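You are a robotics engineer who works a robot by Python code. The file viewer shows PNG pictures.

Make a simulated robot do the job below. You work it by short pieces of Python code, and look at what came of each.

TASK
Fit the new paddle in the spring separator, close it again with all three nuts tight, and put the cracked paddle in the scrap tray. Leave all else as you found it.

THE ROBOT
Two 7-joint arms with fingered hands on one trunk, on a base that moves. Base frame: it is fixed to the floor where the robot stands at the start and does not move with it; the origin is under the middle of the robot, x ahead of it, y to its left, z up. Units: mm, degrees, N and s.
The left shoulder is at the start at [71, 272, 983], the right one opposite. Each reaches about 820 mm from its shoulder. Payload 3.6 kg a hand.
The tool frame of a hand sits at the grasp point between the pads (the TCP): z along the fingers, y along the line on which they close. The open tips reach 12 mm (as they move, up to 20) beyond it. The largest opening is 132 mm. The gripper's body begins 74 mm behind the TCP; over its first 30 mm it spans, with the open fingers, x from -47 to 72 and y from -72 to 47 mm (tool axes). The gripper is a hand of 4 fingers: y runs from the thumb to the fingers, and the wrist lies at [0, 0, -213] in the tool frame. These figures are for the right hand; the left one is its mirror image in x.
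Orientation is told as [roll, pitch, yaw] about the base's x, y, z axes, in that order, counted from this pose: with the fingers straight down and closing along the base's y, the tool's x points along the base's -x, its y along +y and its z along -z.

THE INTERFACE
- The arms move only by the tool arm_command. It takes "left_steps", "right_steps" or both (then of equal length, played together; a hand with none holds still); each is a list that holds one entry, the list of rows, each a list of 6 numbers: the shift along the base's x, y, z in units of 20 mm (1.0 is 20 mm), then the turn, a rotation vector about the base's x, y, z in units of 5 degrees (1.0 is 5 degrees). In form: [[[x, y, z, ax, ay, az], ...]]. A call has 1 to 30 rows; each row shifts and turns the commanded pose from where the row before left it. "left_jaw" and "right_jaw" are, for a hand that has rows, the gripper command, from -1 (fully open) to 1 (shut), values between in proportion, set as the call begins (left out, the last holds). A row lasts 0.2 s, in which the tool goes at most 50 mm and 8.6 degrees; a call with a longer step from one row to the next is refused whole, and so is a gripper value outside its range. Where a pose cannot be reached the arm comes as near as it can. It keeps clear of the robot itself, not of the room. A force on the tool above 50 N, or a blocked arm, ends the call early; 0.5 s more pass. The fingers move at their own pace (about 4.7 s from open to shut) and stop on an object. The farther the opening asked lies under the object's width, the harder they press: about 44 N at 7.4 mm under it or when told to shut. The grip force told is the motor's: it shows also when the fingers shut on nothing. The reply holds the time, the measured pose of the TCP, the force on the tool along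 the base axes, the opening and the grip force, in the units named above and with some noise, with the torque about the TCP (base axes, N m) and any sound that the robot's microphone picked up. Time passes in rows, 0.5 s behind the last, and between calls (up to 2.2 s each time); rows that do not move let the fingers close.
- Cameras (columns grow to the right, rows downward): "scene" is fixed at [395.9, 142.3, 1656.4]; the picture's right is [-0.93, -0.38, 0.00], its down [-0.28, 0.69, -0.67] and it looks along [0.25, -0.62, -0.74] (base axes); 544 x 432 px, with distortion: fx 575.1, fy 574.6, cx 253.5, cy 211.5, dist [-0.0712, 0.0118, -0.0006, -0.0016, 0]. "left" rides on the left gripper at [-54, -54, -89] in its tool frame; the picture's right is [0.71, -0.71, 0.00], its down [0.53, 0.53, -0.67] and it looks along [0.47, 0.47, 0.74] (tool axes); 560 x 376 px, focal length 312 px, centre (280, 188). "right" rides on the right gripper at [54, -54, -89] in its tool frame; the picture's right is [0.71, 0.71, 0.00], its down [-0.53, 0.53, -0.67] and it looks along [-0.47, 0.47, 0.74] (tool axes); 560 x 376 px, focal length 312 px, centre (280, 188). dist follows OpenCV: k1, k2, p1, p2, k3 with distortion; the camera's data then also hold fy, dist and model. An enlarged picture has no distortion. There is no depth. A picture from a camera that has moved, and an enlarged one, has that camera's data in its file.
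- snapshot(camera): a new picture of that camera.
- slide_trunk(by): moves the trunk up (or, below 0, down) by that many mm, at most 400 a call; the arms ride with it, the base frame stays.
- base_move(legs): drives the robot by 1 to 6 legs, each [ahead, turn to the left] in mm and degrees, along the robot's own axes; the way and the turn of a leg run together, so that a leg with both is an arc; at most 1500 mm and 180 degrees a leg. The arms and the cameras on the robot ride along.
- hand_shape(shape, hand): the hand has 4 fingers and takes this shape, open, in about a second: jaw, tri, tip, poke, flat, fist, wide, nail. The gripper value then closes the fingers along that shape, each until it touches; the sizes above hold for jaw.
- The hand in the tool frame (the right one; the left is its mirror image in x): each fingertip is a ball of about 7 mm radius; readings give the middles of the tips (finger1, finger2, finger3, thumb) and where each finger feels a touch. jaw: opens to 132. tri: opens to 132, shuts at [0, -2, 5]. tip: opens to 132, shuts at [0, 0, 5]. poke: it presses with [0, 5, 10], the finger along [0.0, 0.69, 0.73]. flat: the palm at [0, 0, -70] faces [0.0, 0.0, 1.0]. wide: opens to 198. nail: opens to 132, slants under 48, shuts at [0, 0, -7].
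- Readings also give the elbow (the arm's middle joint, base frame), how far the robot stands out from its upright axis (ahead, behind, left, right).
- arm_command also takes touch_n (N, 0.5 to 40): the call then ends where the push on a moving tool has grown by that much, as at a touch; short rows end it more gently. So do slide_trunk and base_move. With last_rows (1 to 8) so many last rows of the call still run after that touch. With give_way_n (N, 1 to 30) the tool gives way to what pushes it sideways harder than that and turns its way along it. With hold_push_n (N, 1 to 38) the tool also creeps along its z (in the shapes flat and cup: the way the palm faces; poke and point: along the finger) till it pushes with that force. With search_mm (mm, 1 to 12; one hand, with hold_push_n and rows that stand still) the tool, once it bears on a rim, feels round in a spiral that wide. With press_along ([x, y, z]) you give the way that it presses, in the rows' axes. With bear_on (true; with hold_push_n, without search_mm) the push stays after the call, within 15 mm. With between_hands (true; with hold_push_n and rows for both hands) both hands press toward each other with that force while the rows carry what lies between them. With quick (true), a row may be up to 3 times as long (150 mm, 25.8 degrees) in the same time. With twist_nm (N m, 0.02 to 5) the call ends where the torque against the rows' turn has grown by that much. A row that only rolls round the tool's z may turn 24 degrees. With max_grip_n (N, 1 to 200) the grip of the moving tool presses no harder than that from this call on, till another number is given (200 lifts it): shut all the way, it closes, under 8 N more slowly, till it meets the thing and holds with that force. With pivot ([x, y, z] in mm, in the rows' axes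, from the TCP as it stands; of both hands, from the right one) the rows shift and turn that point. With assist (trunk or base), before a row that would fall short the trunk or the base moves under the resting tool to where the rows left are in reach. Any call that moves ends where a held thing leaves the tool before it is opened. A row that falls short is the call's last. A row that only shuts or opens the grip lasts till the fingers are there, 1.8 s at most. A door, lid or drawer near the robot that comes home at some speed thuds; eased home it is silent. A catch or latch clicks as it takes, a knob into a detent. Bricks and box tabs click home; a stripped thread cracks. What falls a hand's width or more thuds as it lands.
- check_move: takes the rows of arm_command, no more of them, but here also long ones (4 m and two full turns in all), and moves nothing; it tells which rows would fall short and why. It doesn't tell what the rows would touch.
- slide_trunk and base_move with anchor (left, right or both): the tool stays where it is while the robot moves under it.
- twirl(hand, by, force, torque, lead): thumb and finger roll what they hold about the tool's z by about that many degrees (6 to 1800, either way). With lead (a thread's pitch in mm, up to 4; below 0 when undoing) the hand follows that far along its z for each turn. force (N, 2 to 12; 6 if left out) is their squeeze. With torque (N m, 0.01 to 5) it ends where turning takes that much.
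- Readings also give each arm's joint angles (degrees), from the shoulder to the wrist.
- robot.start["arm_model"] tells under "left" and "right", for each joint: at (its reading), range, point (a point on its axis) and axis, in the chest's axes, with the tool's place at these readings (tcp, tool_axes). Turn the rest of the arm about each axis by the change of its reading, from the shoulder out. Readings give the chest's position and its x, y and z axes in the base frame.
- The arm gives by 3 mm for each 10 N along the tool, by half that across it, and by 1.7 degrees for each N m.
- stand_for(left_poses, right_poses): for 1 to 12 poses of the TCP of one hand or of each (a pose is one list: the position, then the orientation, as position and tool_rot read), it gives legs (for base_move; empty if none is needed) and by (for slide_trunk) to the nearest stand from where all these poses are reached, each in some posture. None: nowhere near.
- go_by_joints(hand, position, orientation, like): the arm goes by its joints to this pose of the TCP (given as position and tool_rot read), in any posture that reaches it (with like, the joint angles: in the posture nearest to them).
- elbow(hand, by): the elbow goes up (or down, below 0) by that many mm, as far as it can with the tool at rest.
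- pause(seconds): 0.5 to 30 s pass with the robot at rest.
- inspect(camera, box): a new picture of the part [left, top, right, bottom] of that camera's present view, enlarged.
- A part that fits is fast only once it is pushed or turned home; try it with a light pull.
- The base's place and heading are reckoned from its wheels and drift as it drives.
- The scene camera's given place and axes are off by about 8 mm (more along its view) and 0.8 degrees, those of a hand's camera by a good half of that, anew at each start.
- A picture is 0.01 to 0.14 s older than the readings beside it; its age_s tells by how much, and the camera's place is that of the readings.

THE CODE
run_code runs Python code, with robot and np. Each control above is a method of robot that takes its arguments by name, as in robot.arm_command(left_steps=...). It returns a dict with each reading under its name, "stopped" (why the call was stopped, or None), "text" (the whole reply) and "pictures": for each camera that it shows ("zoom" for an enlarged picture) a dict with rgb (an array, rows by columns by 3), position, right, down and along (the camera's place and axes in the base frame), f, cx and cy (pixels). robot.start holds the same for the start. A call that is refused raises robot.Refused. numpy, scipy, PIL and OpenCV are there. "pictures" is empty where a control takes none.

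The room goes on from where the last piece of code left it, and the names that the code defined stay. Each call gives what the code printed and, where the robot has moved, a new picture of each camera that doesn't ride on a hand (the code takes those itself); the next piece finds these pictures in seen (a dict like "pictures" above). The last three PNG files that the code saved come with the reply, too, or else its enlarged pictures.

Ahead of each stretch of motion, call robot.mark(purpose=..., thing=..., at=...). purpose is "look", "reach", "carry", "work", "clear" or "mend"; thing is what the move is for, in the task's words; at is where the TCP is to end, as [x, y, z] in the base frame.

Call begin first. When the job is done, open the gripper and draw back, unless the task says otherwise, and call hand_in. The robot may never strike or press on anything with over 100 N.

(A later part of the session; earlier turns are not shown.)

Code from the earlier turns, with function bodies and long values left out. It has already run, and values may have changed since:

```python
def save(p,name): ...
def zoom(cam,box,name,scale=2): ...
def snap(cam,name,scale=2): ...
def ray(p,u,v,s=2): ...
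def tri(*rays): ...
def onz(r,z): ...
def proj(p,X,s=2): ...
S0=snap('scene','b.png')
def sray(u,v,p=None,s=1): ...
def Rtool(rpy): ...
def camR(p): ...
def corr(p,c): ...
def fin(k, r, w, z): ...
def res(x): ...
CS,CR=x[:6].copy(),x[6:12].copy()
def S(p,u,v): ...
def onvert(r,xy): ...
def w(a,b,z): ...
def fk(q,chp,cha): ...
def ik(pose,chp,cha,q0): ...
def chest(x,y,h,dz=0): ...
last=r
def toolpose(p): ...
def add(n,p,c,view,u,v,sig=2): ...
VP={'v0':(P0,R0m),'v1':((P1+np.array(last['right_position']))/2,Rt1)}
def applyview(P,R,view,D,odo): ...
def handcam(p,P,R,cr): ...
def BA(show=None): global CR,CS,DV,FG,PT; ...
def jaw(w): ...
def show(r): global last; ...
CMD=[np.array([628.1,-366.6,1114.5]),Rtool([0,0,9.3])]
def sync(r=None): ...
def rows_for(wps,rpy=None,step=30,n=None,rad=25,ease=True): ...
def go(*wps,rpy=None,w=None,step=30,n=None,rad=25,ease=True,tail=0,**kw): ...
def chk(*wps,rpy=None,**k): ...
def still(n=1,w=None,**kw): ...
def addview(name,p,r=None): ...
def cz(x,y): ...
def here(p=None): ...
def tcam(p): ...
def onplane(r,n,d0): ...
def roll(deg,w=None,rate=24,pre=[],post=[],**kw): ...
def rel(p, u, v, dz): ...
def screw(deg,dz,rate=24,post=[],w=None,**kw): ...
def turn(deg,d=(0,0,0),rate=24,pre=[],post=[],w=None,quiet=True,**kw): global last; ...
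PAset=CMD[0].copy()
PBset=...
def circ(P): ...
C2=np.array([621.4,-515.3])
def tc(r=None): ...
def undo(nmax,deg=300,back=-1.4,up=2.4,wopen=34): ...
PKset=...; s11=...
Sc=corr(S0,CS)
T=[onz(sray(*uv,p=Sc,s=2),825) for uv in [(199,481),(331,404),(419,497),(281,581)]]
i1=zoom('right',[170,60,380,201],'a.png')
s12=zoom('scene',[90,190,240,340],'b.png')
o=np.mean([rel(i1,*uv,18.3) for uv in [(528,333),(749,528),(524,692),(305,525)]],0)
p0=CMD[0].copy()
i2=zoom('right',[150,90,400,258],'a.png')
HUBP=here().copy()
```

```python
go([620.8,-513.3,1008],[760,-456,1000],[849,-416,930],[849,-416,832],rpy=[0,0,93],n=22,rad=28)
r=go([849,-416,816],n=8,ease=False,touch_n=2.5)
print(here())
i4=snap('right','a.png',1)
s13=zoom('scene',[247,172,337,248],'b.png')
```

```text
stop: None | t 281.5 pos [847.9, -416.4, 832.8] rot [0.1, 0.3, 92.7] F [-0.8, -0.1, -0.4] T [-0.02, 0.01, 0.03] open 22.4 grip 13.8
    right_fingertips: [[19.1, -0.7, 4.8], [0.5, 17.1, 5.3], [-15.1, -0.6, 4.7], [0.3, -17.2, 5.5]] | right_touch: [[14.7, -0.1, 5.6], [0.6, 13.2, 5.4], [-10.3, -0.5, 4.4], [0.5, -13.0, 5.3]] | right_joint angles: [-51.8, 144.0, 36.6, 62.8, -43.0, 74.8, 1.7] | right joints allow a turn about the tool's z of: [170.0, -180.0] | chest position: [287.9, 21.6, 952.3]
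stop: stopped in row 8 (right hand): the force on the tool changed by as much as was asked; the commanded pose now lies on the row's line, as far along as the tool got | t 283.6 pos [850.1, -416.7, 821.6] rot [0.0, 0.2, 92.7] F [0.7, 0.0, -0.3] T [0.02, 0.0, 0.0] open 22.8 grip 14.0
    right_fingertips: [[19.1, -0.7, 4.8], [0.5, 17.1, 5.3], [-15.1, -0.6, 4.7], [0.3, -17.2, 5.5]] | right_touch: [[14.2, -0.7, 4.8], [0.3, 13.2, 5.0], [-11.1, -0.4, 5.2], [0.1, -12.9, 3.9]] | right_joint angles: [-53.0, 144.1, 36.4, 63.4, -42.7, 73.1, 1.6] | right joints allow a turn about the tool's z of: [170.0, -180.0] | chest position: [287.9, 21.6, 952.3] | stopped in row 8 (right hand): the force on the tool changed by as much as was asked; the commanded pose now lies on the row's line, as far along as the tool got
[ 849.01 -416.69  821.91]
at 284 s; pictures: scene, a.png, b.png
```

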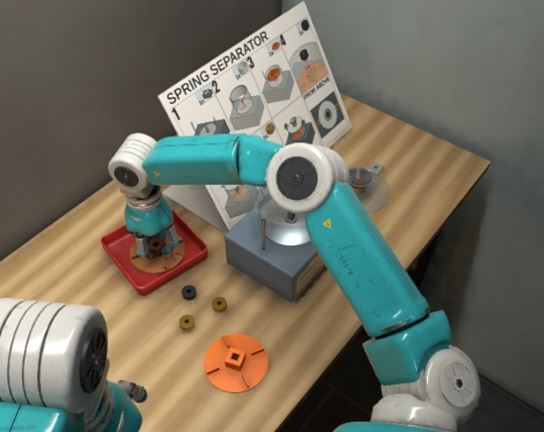

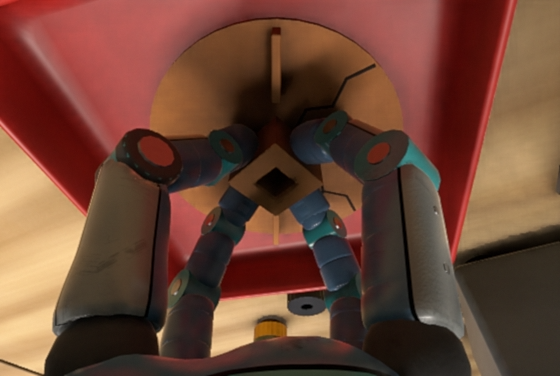

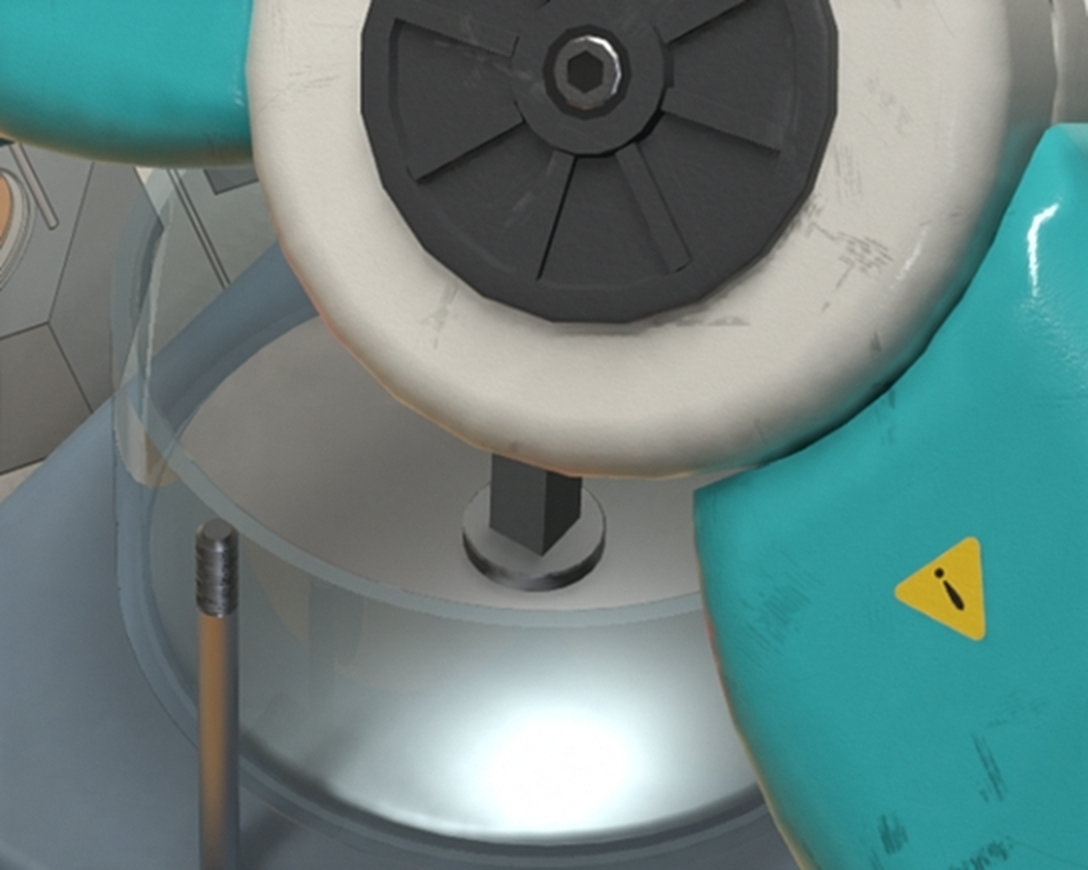

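```python
CMD[1]=Rtool([0,0,93])
robot.mark(purpose='clear',thing='cracked paddle',at=[849,-417,822])
still(1,w=38)
robot.mark(purpose='reach',thing='new paddle',at=[621,-266.3,820])
go([849,-416.7,895],[621.1,-266.3,895],[621.1,-266.3,840],n=15,rad=35)
j1=zoom('right',[170,60,380,201],'a.png'); addview('v10',j1)
s14=zoom('scene',[247,172,337,248],'b.png')
```

```text
stop: None | t 284.8 pos [849.6, -416.7, 821.2] rot [0.1, 0.3, 92.7] F [-0.5, -0.8, 0.2] T [0.0, 0.01, 0.0] open 38.5 grip 0.1
    right_mean force: [-0.06, 0.04, 0.15] | right_fingertips: [[26.2, -0.7, 5.3], [0.1, 25.0, 5.2], [-26.0, 0.2, 4.2], [0.1, -25.8, 4.6]] | right_joint angles: [-53.2, 144.3, 36.5, 63.0, -42.6, 73.1, 1.5] | right joints allow a turn about the tool's z of: [170.0, -180.0] | chest position: [287.9, 21.6, 952.3]
stop: None | t 288.1 pos [622.2, -267.4, 842.4] rot [0.1, 0.3, 92.7] F [-0.1, -0.3, 0.3] T [-0.03, 0.04, -0.03] open 38.7 grip 0.1
    right_fingertips: [[26.2, -0.7, 5.3], [-1.2, 25.6, 5.3], [-26.0, 0.2, 4.2], [-0.3, -26.1, 5.0]] | right_joint angles: [-9.0, 122.6, 29.6, 133.6, -61.0, 74.8, 57.2] | right joints allow a turn about the tool's z of: [130.0, -230.0] | chest position: [287.7, 21.6, 952.3]
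v10 [ 620.1  -266.61  842.04] [622.2, -267.4, 842.4] [ 0.09  0.26 92.69]
at 288 s; pictures: scene, a.png, b.png
```

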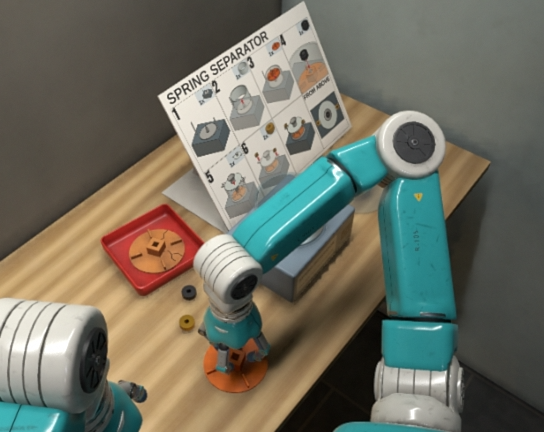

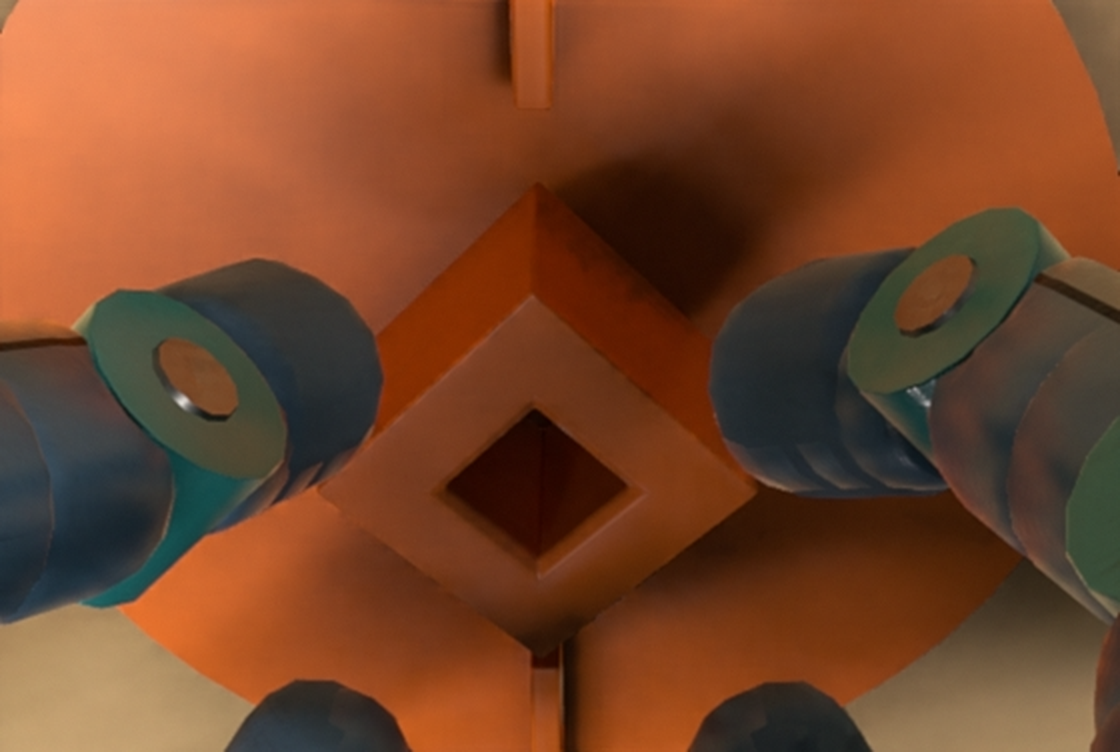

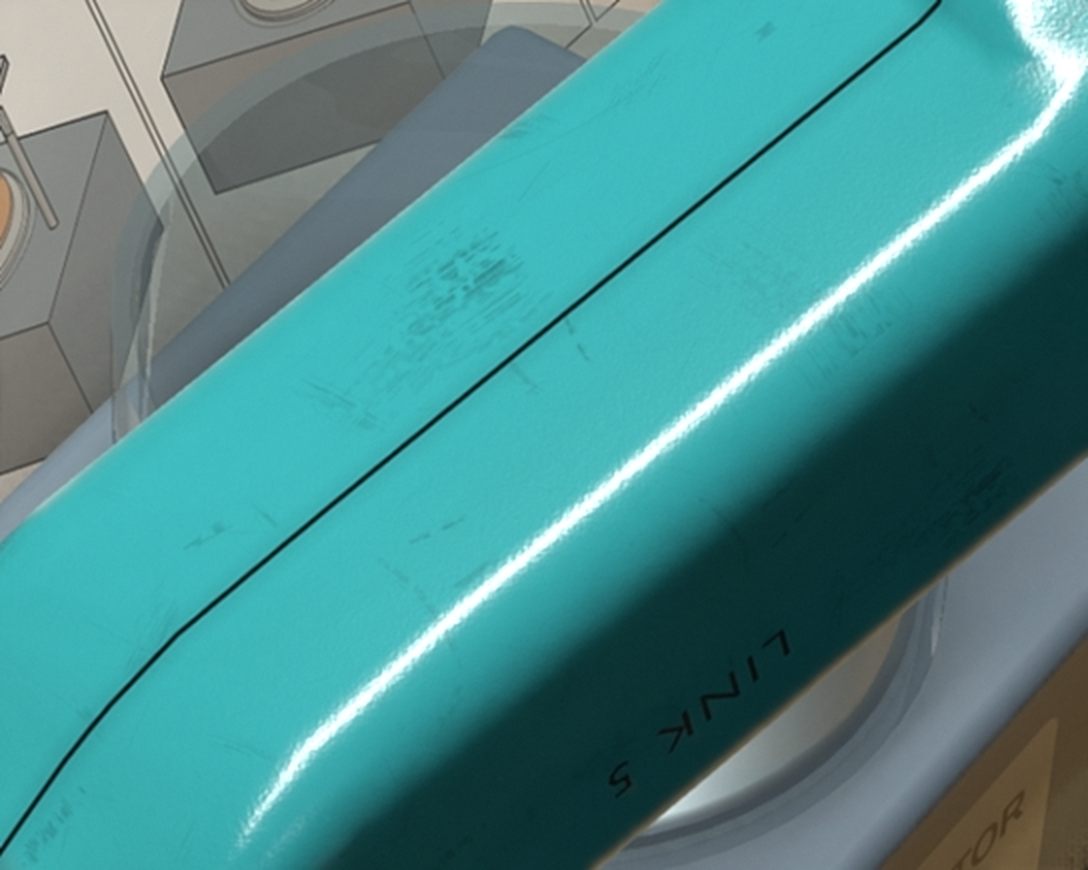

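```python
def hub(p,uvs,dzs):
    for dz in dzs:
        Q=np.array([rel(p,*uv,dz) for uv in uvs]); a=Q[0]-Q[2]; b=Q[1]-Q[3]
        print(dz,Q.mean(0),round(np.linalg.norm(a)/2**.5,2),round(np.linalg.norm(b)/2**.5,2),round((np.degrees(np.arctan2(a[1],a[0]))-45)%90,2),round((np.degrees(np.arctan2(b[1],b[0]))-45)%90,2))
    return Q.mean(0)
o=hub(j1,[(533,294),(756,489),(540,657),(316,490)],(19.5,21.5,20.5))
CMD[0]=VP['v10'][0].copy()
go(CMD[0]+[0.6*o[0],0.6*o[1],-22],n=5)
still(2,w=0,max_grip_n=16); print(tc()); print(here())
j2=zoom('right',[150,90,400,258],'a.png')
```

```text
19.5 [  0.29   1.14 -19.51] 25.45 25.58 2.61 3.31
21.5 [ -0.7    2.14 -21.51] 25.9 26.03 2.61 3.31
20.5 [ -0.2    1.64 -20.51] 25.67 25.8 2.61 3.31
stop: None | t 289.7 pos [622.1, -265.2, 817.9] rot [0.0, 0.3, 92.7] F [0.1, 0.1, -0.4] T [-0.05, 0.0, 0.02] open 38.7 grip 0.0
    right_fingertips: [[26.2, -0.7, 5.3], [-1.2, 25.6, 5.3], [-26.0, 0.2, 4.2], [-0.3, -26.1, 5.0]] | right_joint angles: [-15.4, 123.5, 31.3, 134.7, -64.6, 70.6, 58.5] | right joints allow a turn about the tool's z of: [130.0, -230.0] | chest position: [287.6, 21.6, 952.6]
stop: None | t 291.3 pos [621.9, -265.2, 817.7] rot [0.1, 0.3, 92.7] F [0.4, 0.3, 0.3] T [-0.02, 0.01, 0.02] open 22.9 grip 16.0
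    right_mean force: [-0.16, 0.11, 0.0] | right_fingertips: [[16.5, -0.5, 3.9], [0.2, 16.0, 5.6], [-15.9, 0.3, 4.7], [0.1, -16.4, 5.2]] | right_touch: [[14.2, 0.1, 4.8], [-0.1, 13.4, 5.0], [-11.7, 0.7, 4.9], [0.3, -13.4, 4.8]] | right_joint angles: [-15.4, 123.5, 31.2, 134.7, -64.6, 70.5, 58.5] | right joints allow a turn about the tool's z of: [130.0, -230.0] | chest position: [287.7, 21.6, 952.6]
(array([ 0.77, -0.1 ,  0.  ]), array([ 0.14, -0.77,  0.  ]))
[ 621.41 -265.07  817.68]
at 291 s; pictures: scene, a.png
```

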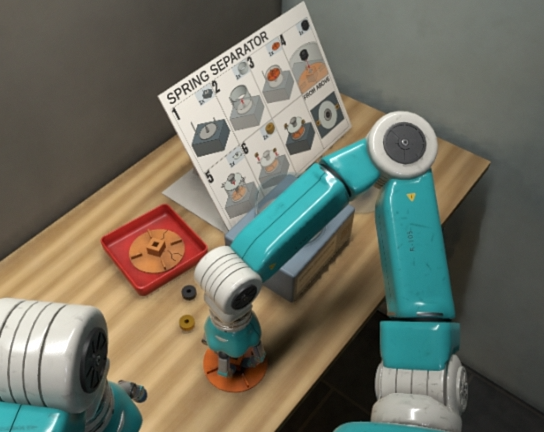

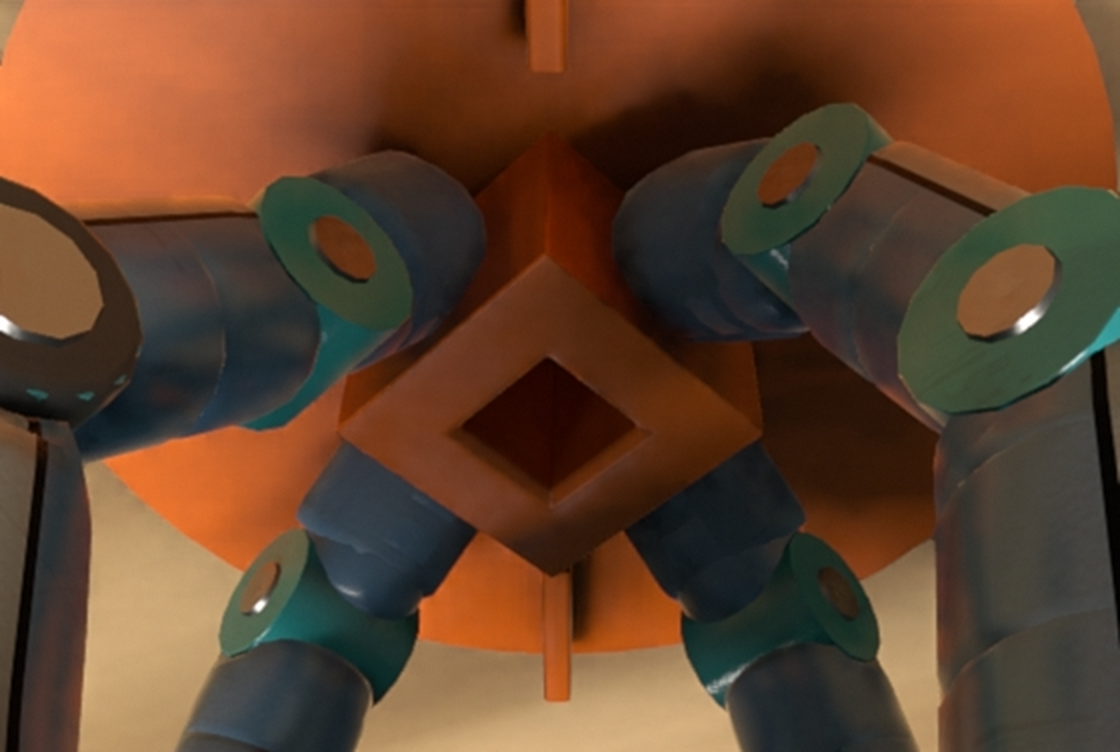

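```python
o=hub(j2,[(545,254),(764,431),(555,579),(338,432)],(-3,-5,-4))
ot=Rtool(last['right_tool_rot']).T@o; print(ot)
CMD[1]=Rtool([0.05,0.3,92.7])
YP=74.7
tgt=C2-(Rtool([0,0,YP])@np.array([0.8,0,0]))[:2]; print(tgt)
robot.mark(purpose='carry',thing='new paddle',at=[*tgt,911])
go([621.4,-265,1010],[*tgt,1010],[*tgt,953],rpy=[0,0,YP],n=24,rad=25)
k1=snap('right','a.png'); print(here(k1))
s15=zoom('scene',[247,172,337,248],'b.png')
```

```text
-3 [-1.    0.32  3.  ] 26.14 25.92 3.28 3.39
-5 [ 0.25 -0.91  5.  ] 25.56 25.35 3.28 3.39
-4 [-0.38 -0.29  4.  ] 25.85 25.64 3.28 3.39
[ 0.3  0.4 -4. ]
[ 621.61 -514.53]
stop: None | t 297.2 pos [621.1, -514.4, 952.6] rot [0.0, -0.3, 74.9] F [0.8, -0.3, -1.5] T [-0.01, 0.02, 0.0] open 22.9 grip 15.8
    right_fingertips: [[16.5, -0.5, 3.9], [0.2, 16.0, 5.6], [-15.9, 0.3, 4.7], [0.1, -16.4, 5.2]] | right_touch: [[14.4, -0.3, 3.6], [0.3, 13.4, 4.7], [-11.4, -0.2, 5.3], [0.4, -13.5, 5.0]] | right_joint angles: [61.9, 135.7, -50.7, 102.4, -55.3, 94.2, 18.2] | right joints allow a turn about the tool's z of: [160.0, -200.0] | chest position: [287.7, 21.6, 952.3]
[ 620.56 -514.21  952.94]
at 297 s; pictures: scene, a.png, b.png
```

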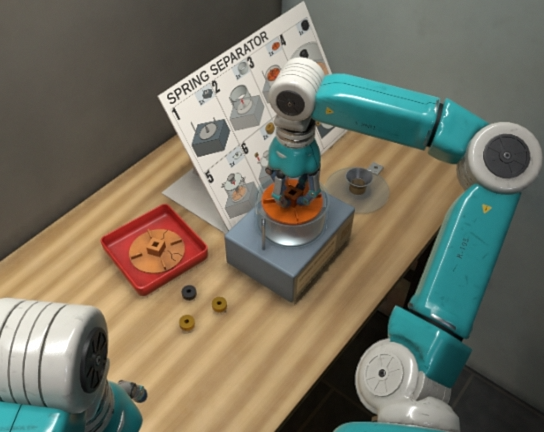

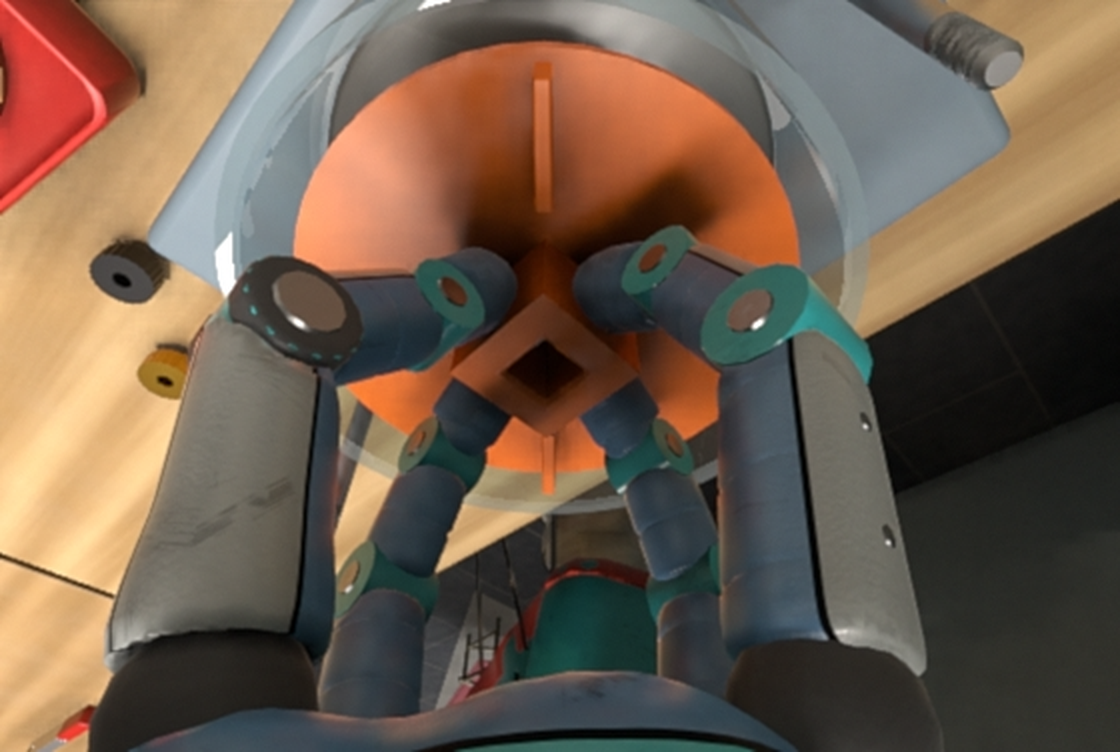

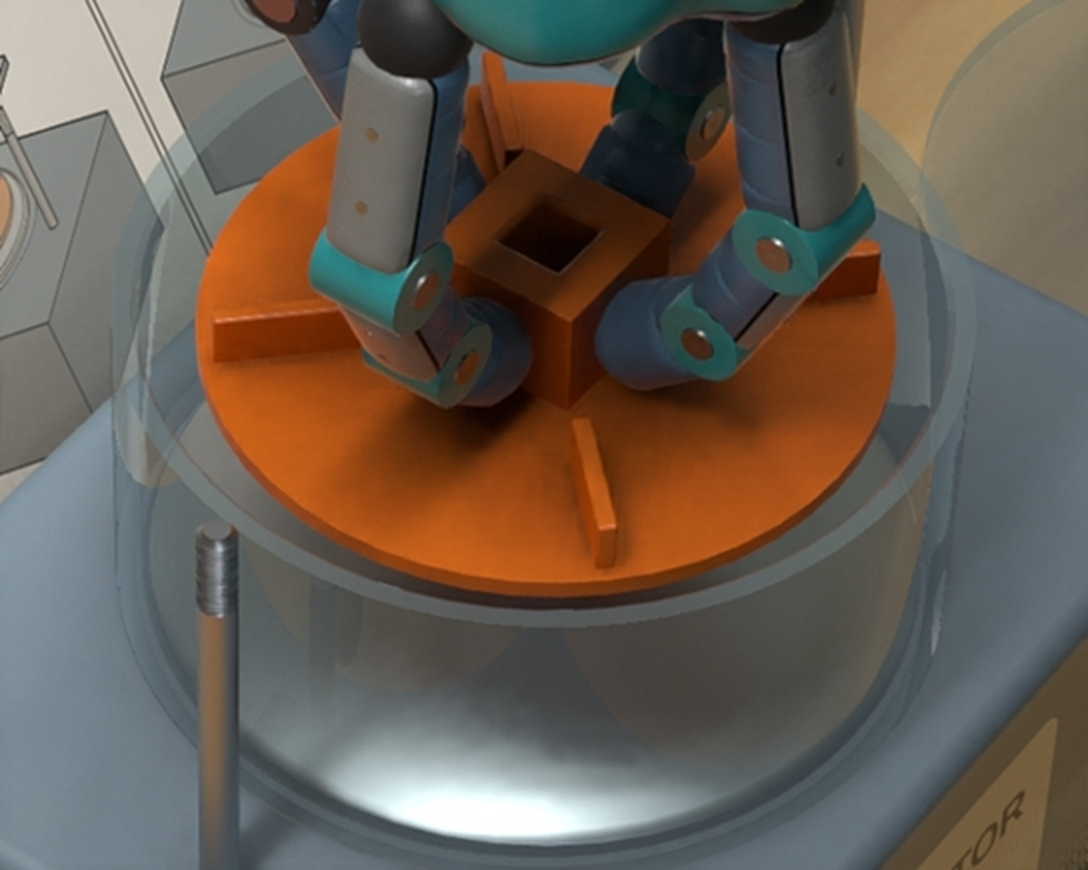

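```python
for z in (955.5,956.4,957.3):
    Q=np.array([onz(S(s15,*uv),z) for uv in [(527,150),(668,219),(570,319)]]); a=Q[2]-Q[0]; print(z,(Q[0]+Q[2])/2,np.degrees(np.arctan2(a[1],a[0]))-45)
Q=np.array([onz(S(s11,*uv),915.3) for uv in [(517,342),(657,416),(560,515)]]); a=Q[2]-Q[0]; print((Q[0]+Q[2])/2,np.degrees(np.arctan2(a[1],a[0]))-45)
a=onz(S(s15,606,527),946.4)-onz(S(s15,491,53),946.4); b=onz(S(s11,592,719),905.3)-onz(S(s11,485,239),905.3); print(np.degrees(np.arctan2(a[1],a[0]))-45,np.degrees(np.arctan2(b[1],b[0]))-45,np.linalg.norm(a),np.linalg.norm(b))
```

```text
955.5 [ 621.95 -516.34  955.5 ] 75.56742144968467
956.4 [ 621.67 -515.51  956.4 ] 75.56742144968455
957.3 [ 621.4  -514.67  957.3 ] 75.56742144968477
[ 621.48 -514.7   915.3 ] 75.6672093370814
75.1705608950812 74.67307300207759 97.74227055248471 99.26115461982059
at 297 s; pictures: none, as the robot has not moved
```

```python
r=go(CMD[0]+[0,0.2,-44],n=14,ease=False,touch_n=6)
k2=zoom('right',[150,90,400,258],'a.png'); print(here(k2))
s16=zoom('scene',[247,172,337,248],'b.png')
```

```text
stop: None | t 300.5 pos [621.3, -514.7, 911.6] rot [-0.1, -0.3, 74.9] F [-0.2, 0.9, 3.3] T [0.02, -0.05, -0.01] open 23.0 grip 16.2
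    right_fingertips: [[16.5, -0.5, 3.9], [-0.4, 17.3, 5.1], [-17.2, -0.2, 4.9], [-0.8, -17.4, 4.2]] | right_touch: [[13.1, -0.3, 3.5], [0.2, 12.8, 4.7], [-13.1, -0.2, 4.7], [0.3, -12.4, 4.9]] | right_joint angles: [61.4, 136.3, -57.1, 107.3, -56.5, 85.9, 18.1] | right joints allow a turn about the tool's z of: [160.0, -190.0] | chest position: [287.5, 21.7, 952.4]
[ 621.34 -514.21  911.51]
at 301 s; pictures: scene, a.png, b.png
```

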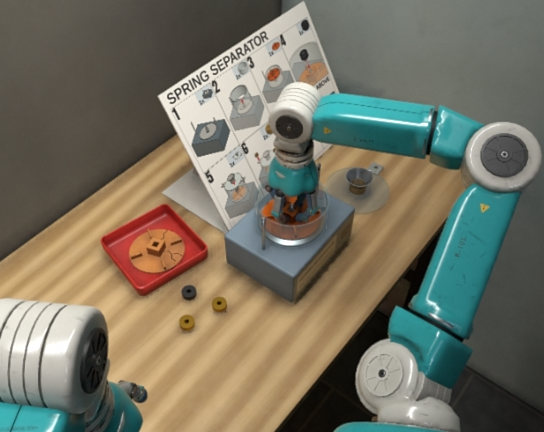

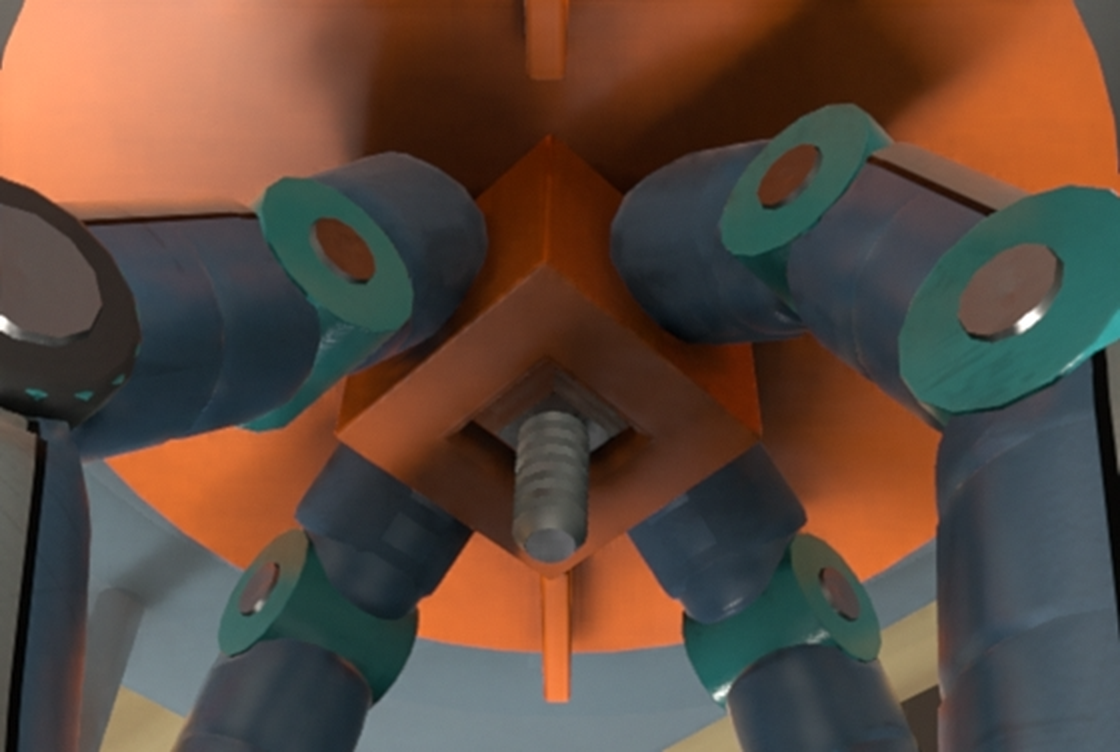

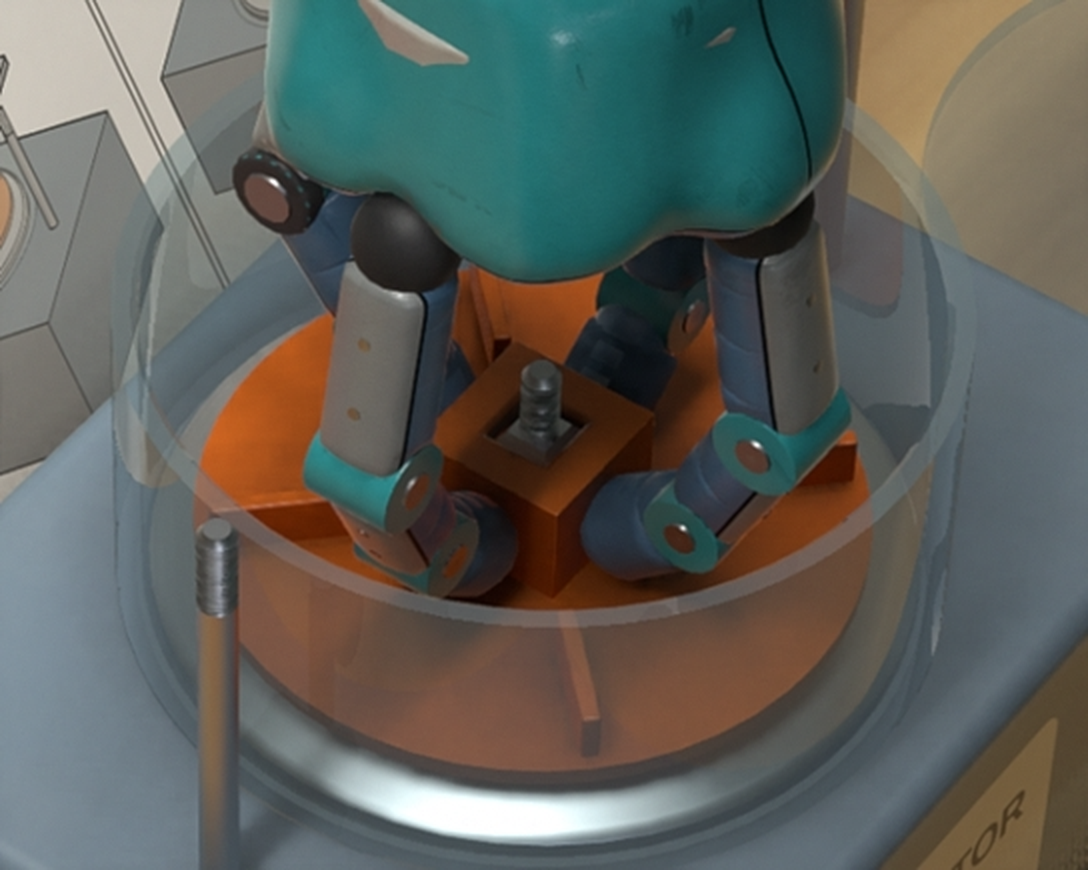

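```python
CMD[0][2]-=1.2
robot.mark(purpose='clear',thing='new paddle',at=[621.3,-514.5,912])
still(1,w=33)
robot.mark(purpose='reach',thing='paddle nut',at=[749,-354.3,815.5])
go([621.3,-514.4,1000],[749,-354.3,1000],[749,-354.3,834],rpy=[0,0,118],n=17,rad=35)
l1=zoom('right',[170,60,380,201],'a.png'); print(here(l1))
```

```text
stop: None | t 302.2 pos [621.6, -514.9, 911.3] rot [0.0, -0.3, 74.9] F [0.6, 0.0, -0.2] T [-0.01, -0.03, 0.0] open 30.4 grip 0.0
    right_mean force: [0.24, 0.21, 0.69] | right_fingertips: [[22.9, -0.1, 5.0], [0.3, 22.9, 4.8], [-23.4, -0.3, 4.9], [-0.1, -22.0, 6.3]] | right_joint angles: [61.3, 136.2, -57.1, 107.2, -56.6, 86.0, 18.2] | right joints allow a turn about the tool's z of: [160.0, -190.0] | chest position: [287.6, 21.5, 952.3]
stop: None | t 306.2 pos [749.1, -354.1, 833.2] rot [-0.1, -0.2, 117.9] F [0.2, -0.2, 0.3] T [-0.02, 0.02, 0.01] open 31.8 grip 0.1
    right_fingertips: [[23.5, 0.2, 5.4], [0.3, 22.9, 4.8], [-23.4, -0.3, 4.9], [0.4, -22.3, 5.2]] | right_joint angles: [-24.3, 133.2, 23.1, 101.0, -53.4, 68.2, -0.8] | right joints allow a turn about the tool's z of: [180.0, -170.0] | chest position: [288.1, 21.1, 955.0]
[ 749.09 -354.86  833.32]
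at 306 s; pictures: scene, a.png
```

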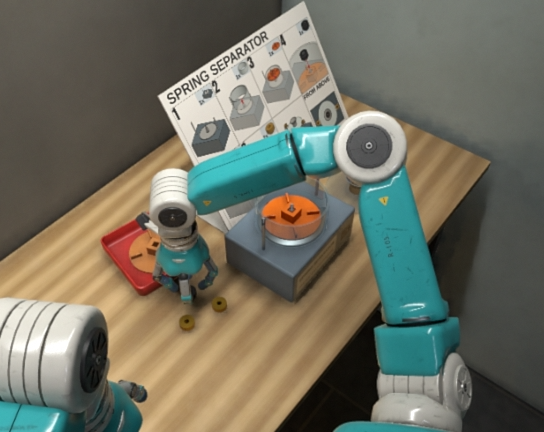

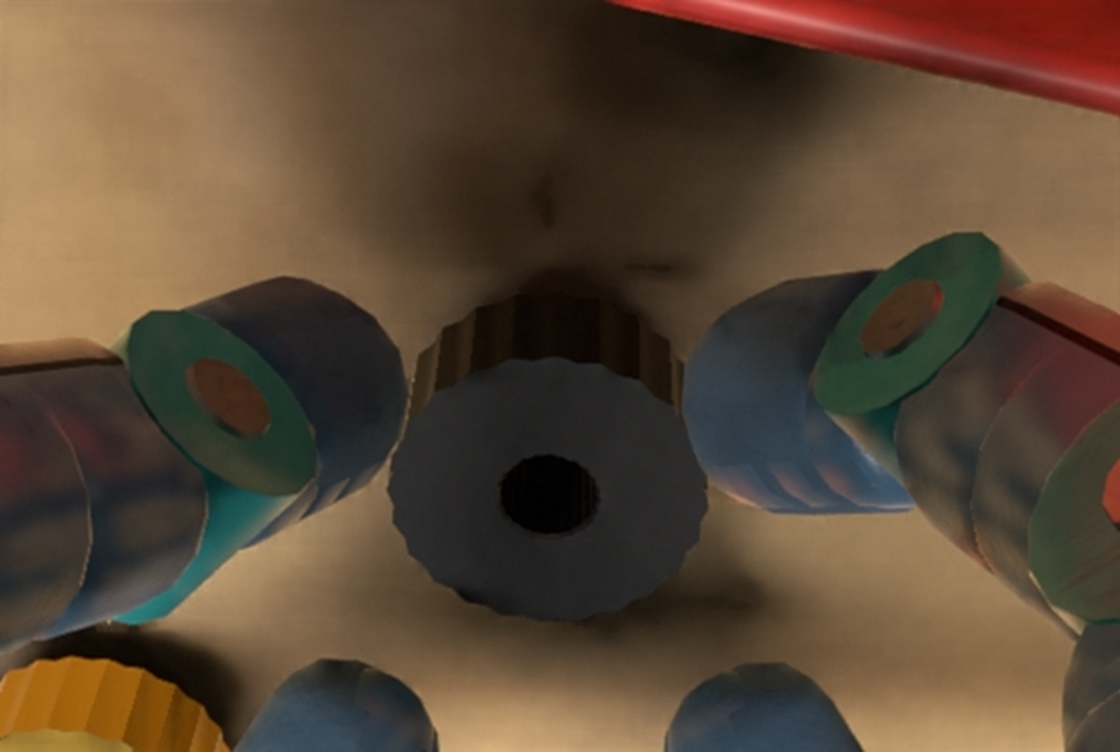

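```python
o=rel(l1,549,494,18.6); print(o)
go(CMD[0]+[0.5*o[0],0.5*o[1],-18],n=4)
still(2,w=0,max_grip_n=16); print(tc()); print(here())
l2=zoom('right',[170,90,380,231],'c.png',1)
ct=tc()[0]
tgt=C2+[0,0.3]-(Rtool([0,0,238])@ct)[:2]; print(tgt)
robot.mark(purpose='carry',thing='paddle nut',at=[*tgt,935])
if last['right_opening']>18:
    go([749,-354.5,1000],[*tgt,1000],[*tgt,948],rpy=[0,0,238],n=21,rad=35)
    l3=zoom('right',[170,60,380,201],'a.png'); print(here(l3))
    s17=zoom('scene',[247,160,337,232],'b.png')
```

```text
[ -0.27   0.17 -18.6 ]
stop: None | t 307.2 pos [750.5, -355.4, 815.1] rot [-0.1, -0.2, 117.9] F [0.5, 0.7, -0.6] T [0.0, -0.02, 0.04] open 31.8 grip 0.1
    right_fingertips: [[23.5, 0.2, 5.4], [0.3, 22.9, 4.8], [-23.4, -0.3, 4.9], [0.4, -22.3, 5.2]] | right_joint angles: [-26.8, 133.8, 22.8, 101.8, -54.0, 65.0, -0.6] | right joints allow a turn about the tool's z of: [180.0, -170.0] | chest position: [288.1, 21.2, 955.0]
stop: None | t 308.4 pos [750.5, -355.5, 815.2] rot [-0.1, -0.2, 117.8] F [0.9, -0.1, 0.1] T [0.0, -0.01, -0.03] open 21.6 grip 16.0
    right_mean force: [0.14, 0.03, 0.07] | right_fingertips: [[17.0, 0.5, 3.7], [-0.4, 16.1, 4.0], [-16.3, -0.6, 4.9], [-0.4, -16.1, 5.2]] | right_touch: [[12.7, 0.1, 4.1], [-0.8, 12.9, 4.6], [-12.6, 0.7, 5.3], [0.3, -13.1, 5.0]] | right_joint angles: [-26.7, 133.7, 22.8, 101.8, -54.0, 65.0, -0.6] | right joints allow a turn about the tool's z of: [180.0, -170.0] | chest position: [288.1, 21.2, 955.0]
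(array([ 0.2 , -0.05,  0.  ]), array([ 0.14, -0.15, -0.  ]))
[ 749.86 -354.82  815.52]
[ 621.34 -515.2 ]
stop: None | t 311.6 pos [681.9, -438.1, 1000.3] rot [0.0, -0.5, -162.0] F [0.1, -0.2, 0.3] T [-0.01, -0.01, 0.02] open 21.6 grip 15.4
    right_fingertips: [[17.0, 0.5, 3.7], [-0.4, 16.1, 4.0], [-16.3, -0.6, 4.9], [-0.4, -16.1, 5.2]] | right_touch: [[13.0, -0.4, 5.1], [0.5, 13.8, 5.0], [-13.3, 0.0, 4.8], [-0.1, -13.0, 4.9]] | right_joint angles: [0.0, 112.2, 37.7, 91.8, -64.6, 115.5, -81.9] | right hand out of reach, approached as far as the arm can: row 14 (row 14: joint 6 at its end (1 is at the shoulder); short by 21.0 mm and 6.0 degrees) | right joints allow a turn about the tool's z of: [250.0, -90.0] | chest position: [288.1, 21.3, 955.1]
[ 681.34 -437.51 1001.  ]
at 312 s; pictures: scene, c.png, a.png, b.png
```

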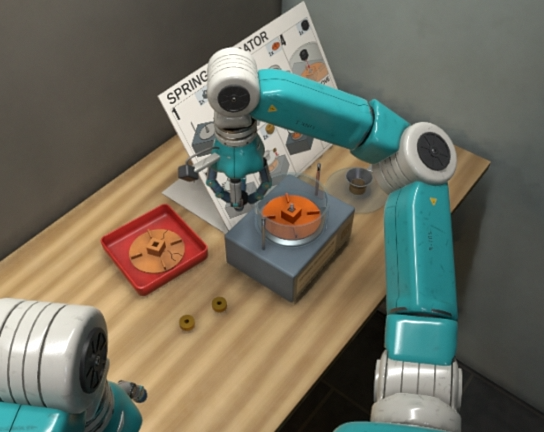

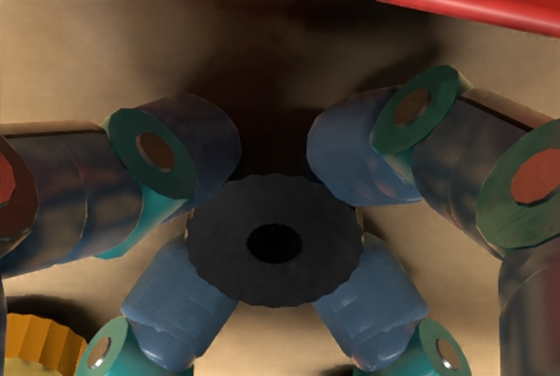

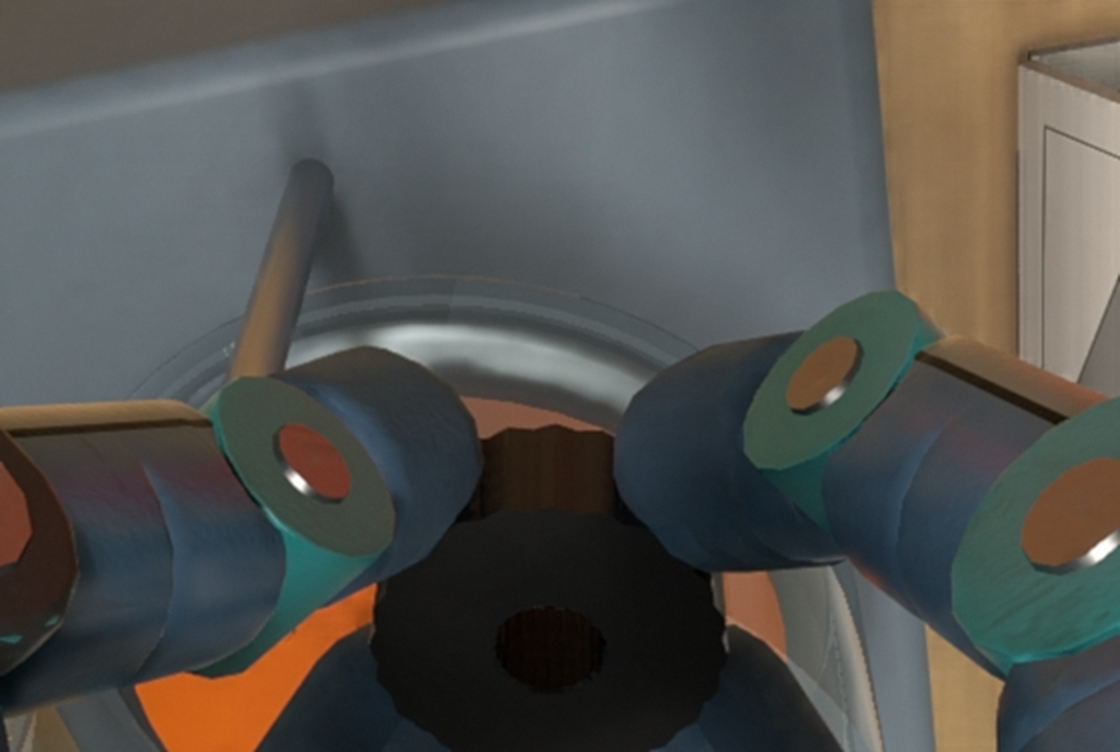

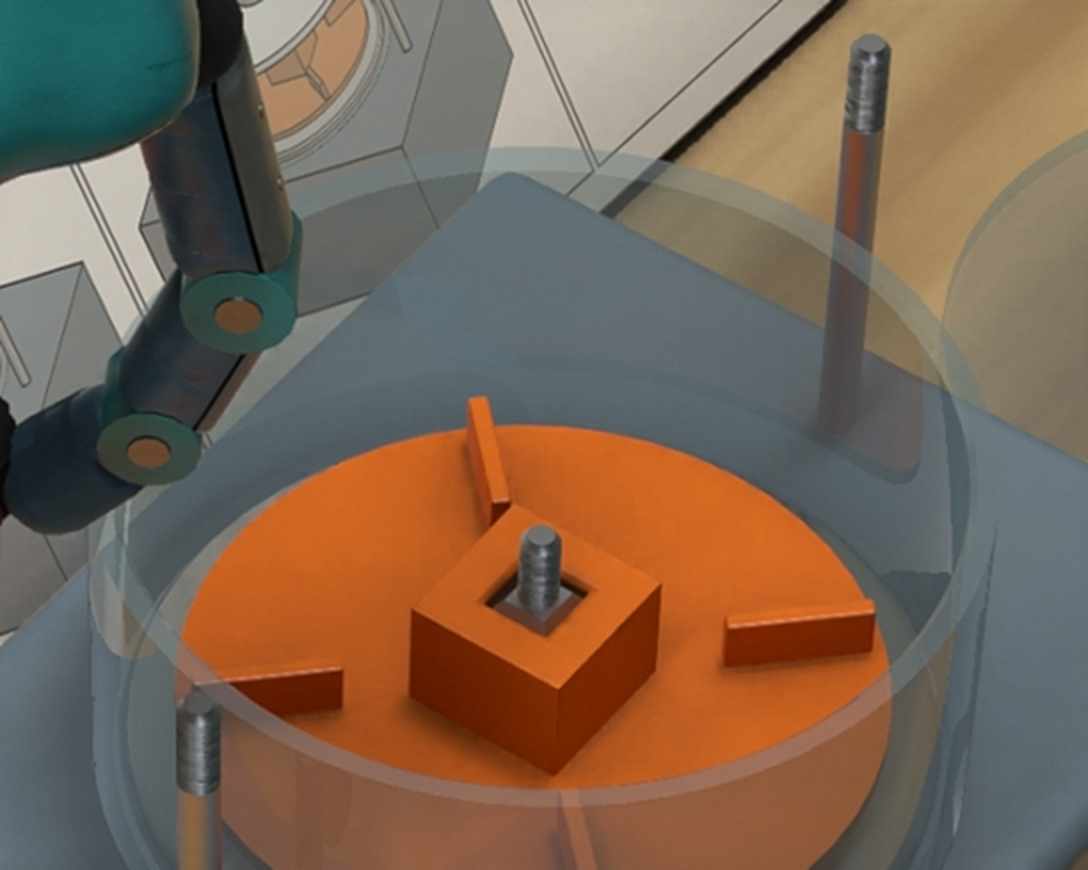

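```python
def go(*wps,rpy=None,w=None,step=30,n=None,rad=25,ease=True,tail=0,**kw):
    rows,Pe,Rt=rows_for(wps,rpy,step,n,rad,ease); rows+=[[0]*6]*tail
    c=robot.check_move(right_steps=[rows])['text']
    if 'every row is in reach' not in c: raise RuntimeError(c)
    if w is not None: kw['right_jaw']=jaw(w)
    r=show(robot.arm_command(right_steps=[rows],**kw))
    if r['stopped'] or 'out of reach' in r['text']: sync(r)
    else: CMD[0],CMD[1]=Pe,Rt
    if 'out of reach' in r['text']: raise RuntimeError('short')
    return r
CMD[1]=Rtool([0,-0.2,198])
print(last['right_elbow'])
chk([*tgt,985],[*tgt,948],rpy=[0,0,238],n=11,rad=20)
chk([*tgt,985],[*tgt,948],rpy=[0,0,198],n=11,rad=20)
```

```text
[437.5, -525.7, 1079.5]
every row is in reach
right fingertips at the last pose, as now bent (base frame): [[630.0, -502.0, 944.0], [636.0, -526.0, 943.0], [612.0, -531.0, 943.0], [608.0, -508.0, 943.0]]
every row is in reach
right fingertips at the last pose, as now bent (base frame): [[637.0, -511.0, 944.0], [626.0, -533.0, 943.0], [605.0, -522.0, 943.0], [616.0, -501.0, 943.0]]
at 312 s; pictures: scene
```

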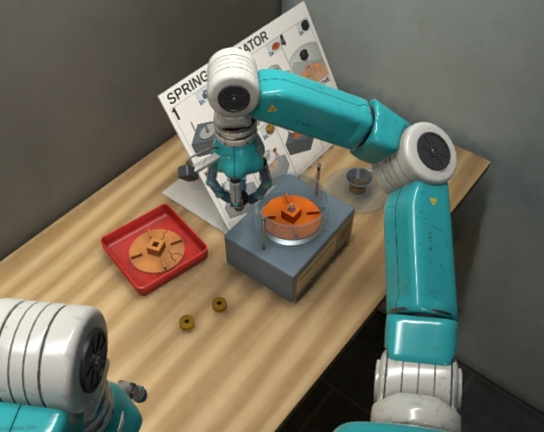

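```python
go([*tgt,985],[*tgt,948],rpy=[0,0,238],n=11,rad=20)
l3=zoom('right',[170,60,380,201],'a.png'); print(here(l3))
s18=zoom('scene',[247,160,337,232],'b.png')
```

```text
stop: None | t 315.1 pos [620.2, -515.4, 948.1] rot [-0.1, -0.1, -122.0] F [-0.2, -0.5, 0.2] T [-0.02, 0.0, 0.01] open 21.4 grip 16.1
    right_fingertips: [[16.5, -0.3, 5.1], [-0.4, 16.1, 4.0], [-16.3, -0.6, 4.9], [-0.4, -16.1, 5.2]] | right_touch: [[13.6, -0.1, 5.0], [0.0, 12.8, 5.4], [-12.7, -0.5, 5.0], [0.2, -13.4, 5.3]] | right_joint angles: [63.3, 135.3, -52.4, 103.4, -56.6, 93.5, -144.3] | right joints allow a turn about the tool's z of: [320.0, -30.0] | chest position: [287.9, 21.2, 955.1]
[ 620.38 -515.84  947.21]
at 315 s; pictures: scene, a.png, b.png
```

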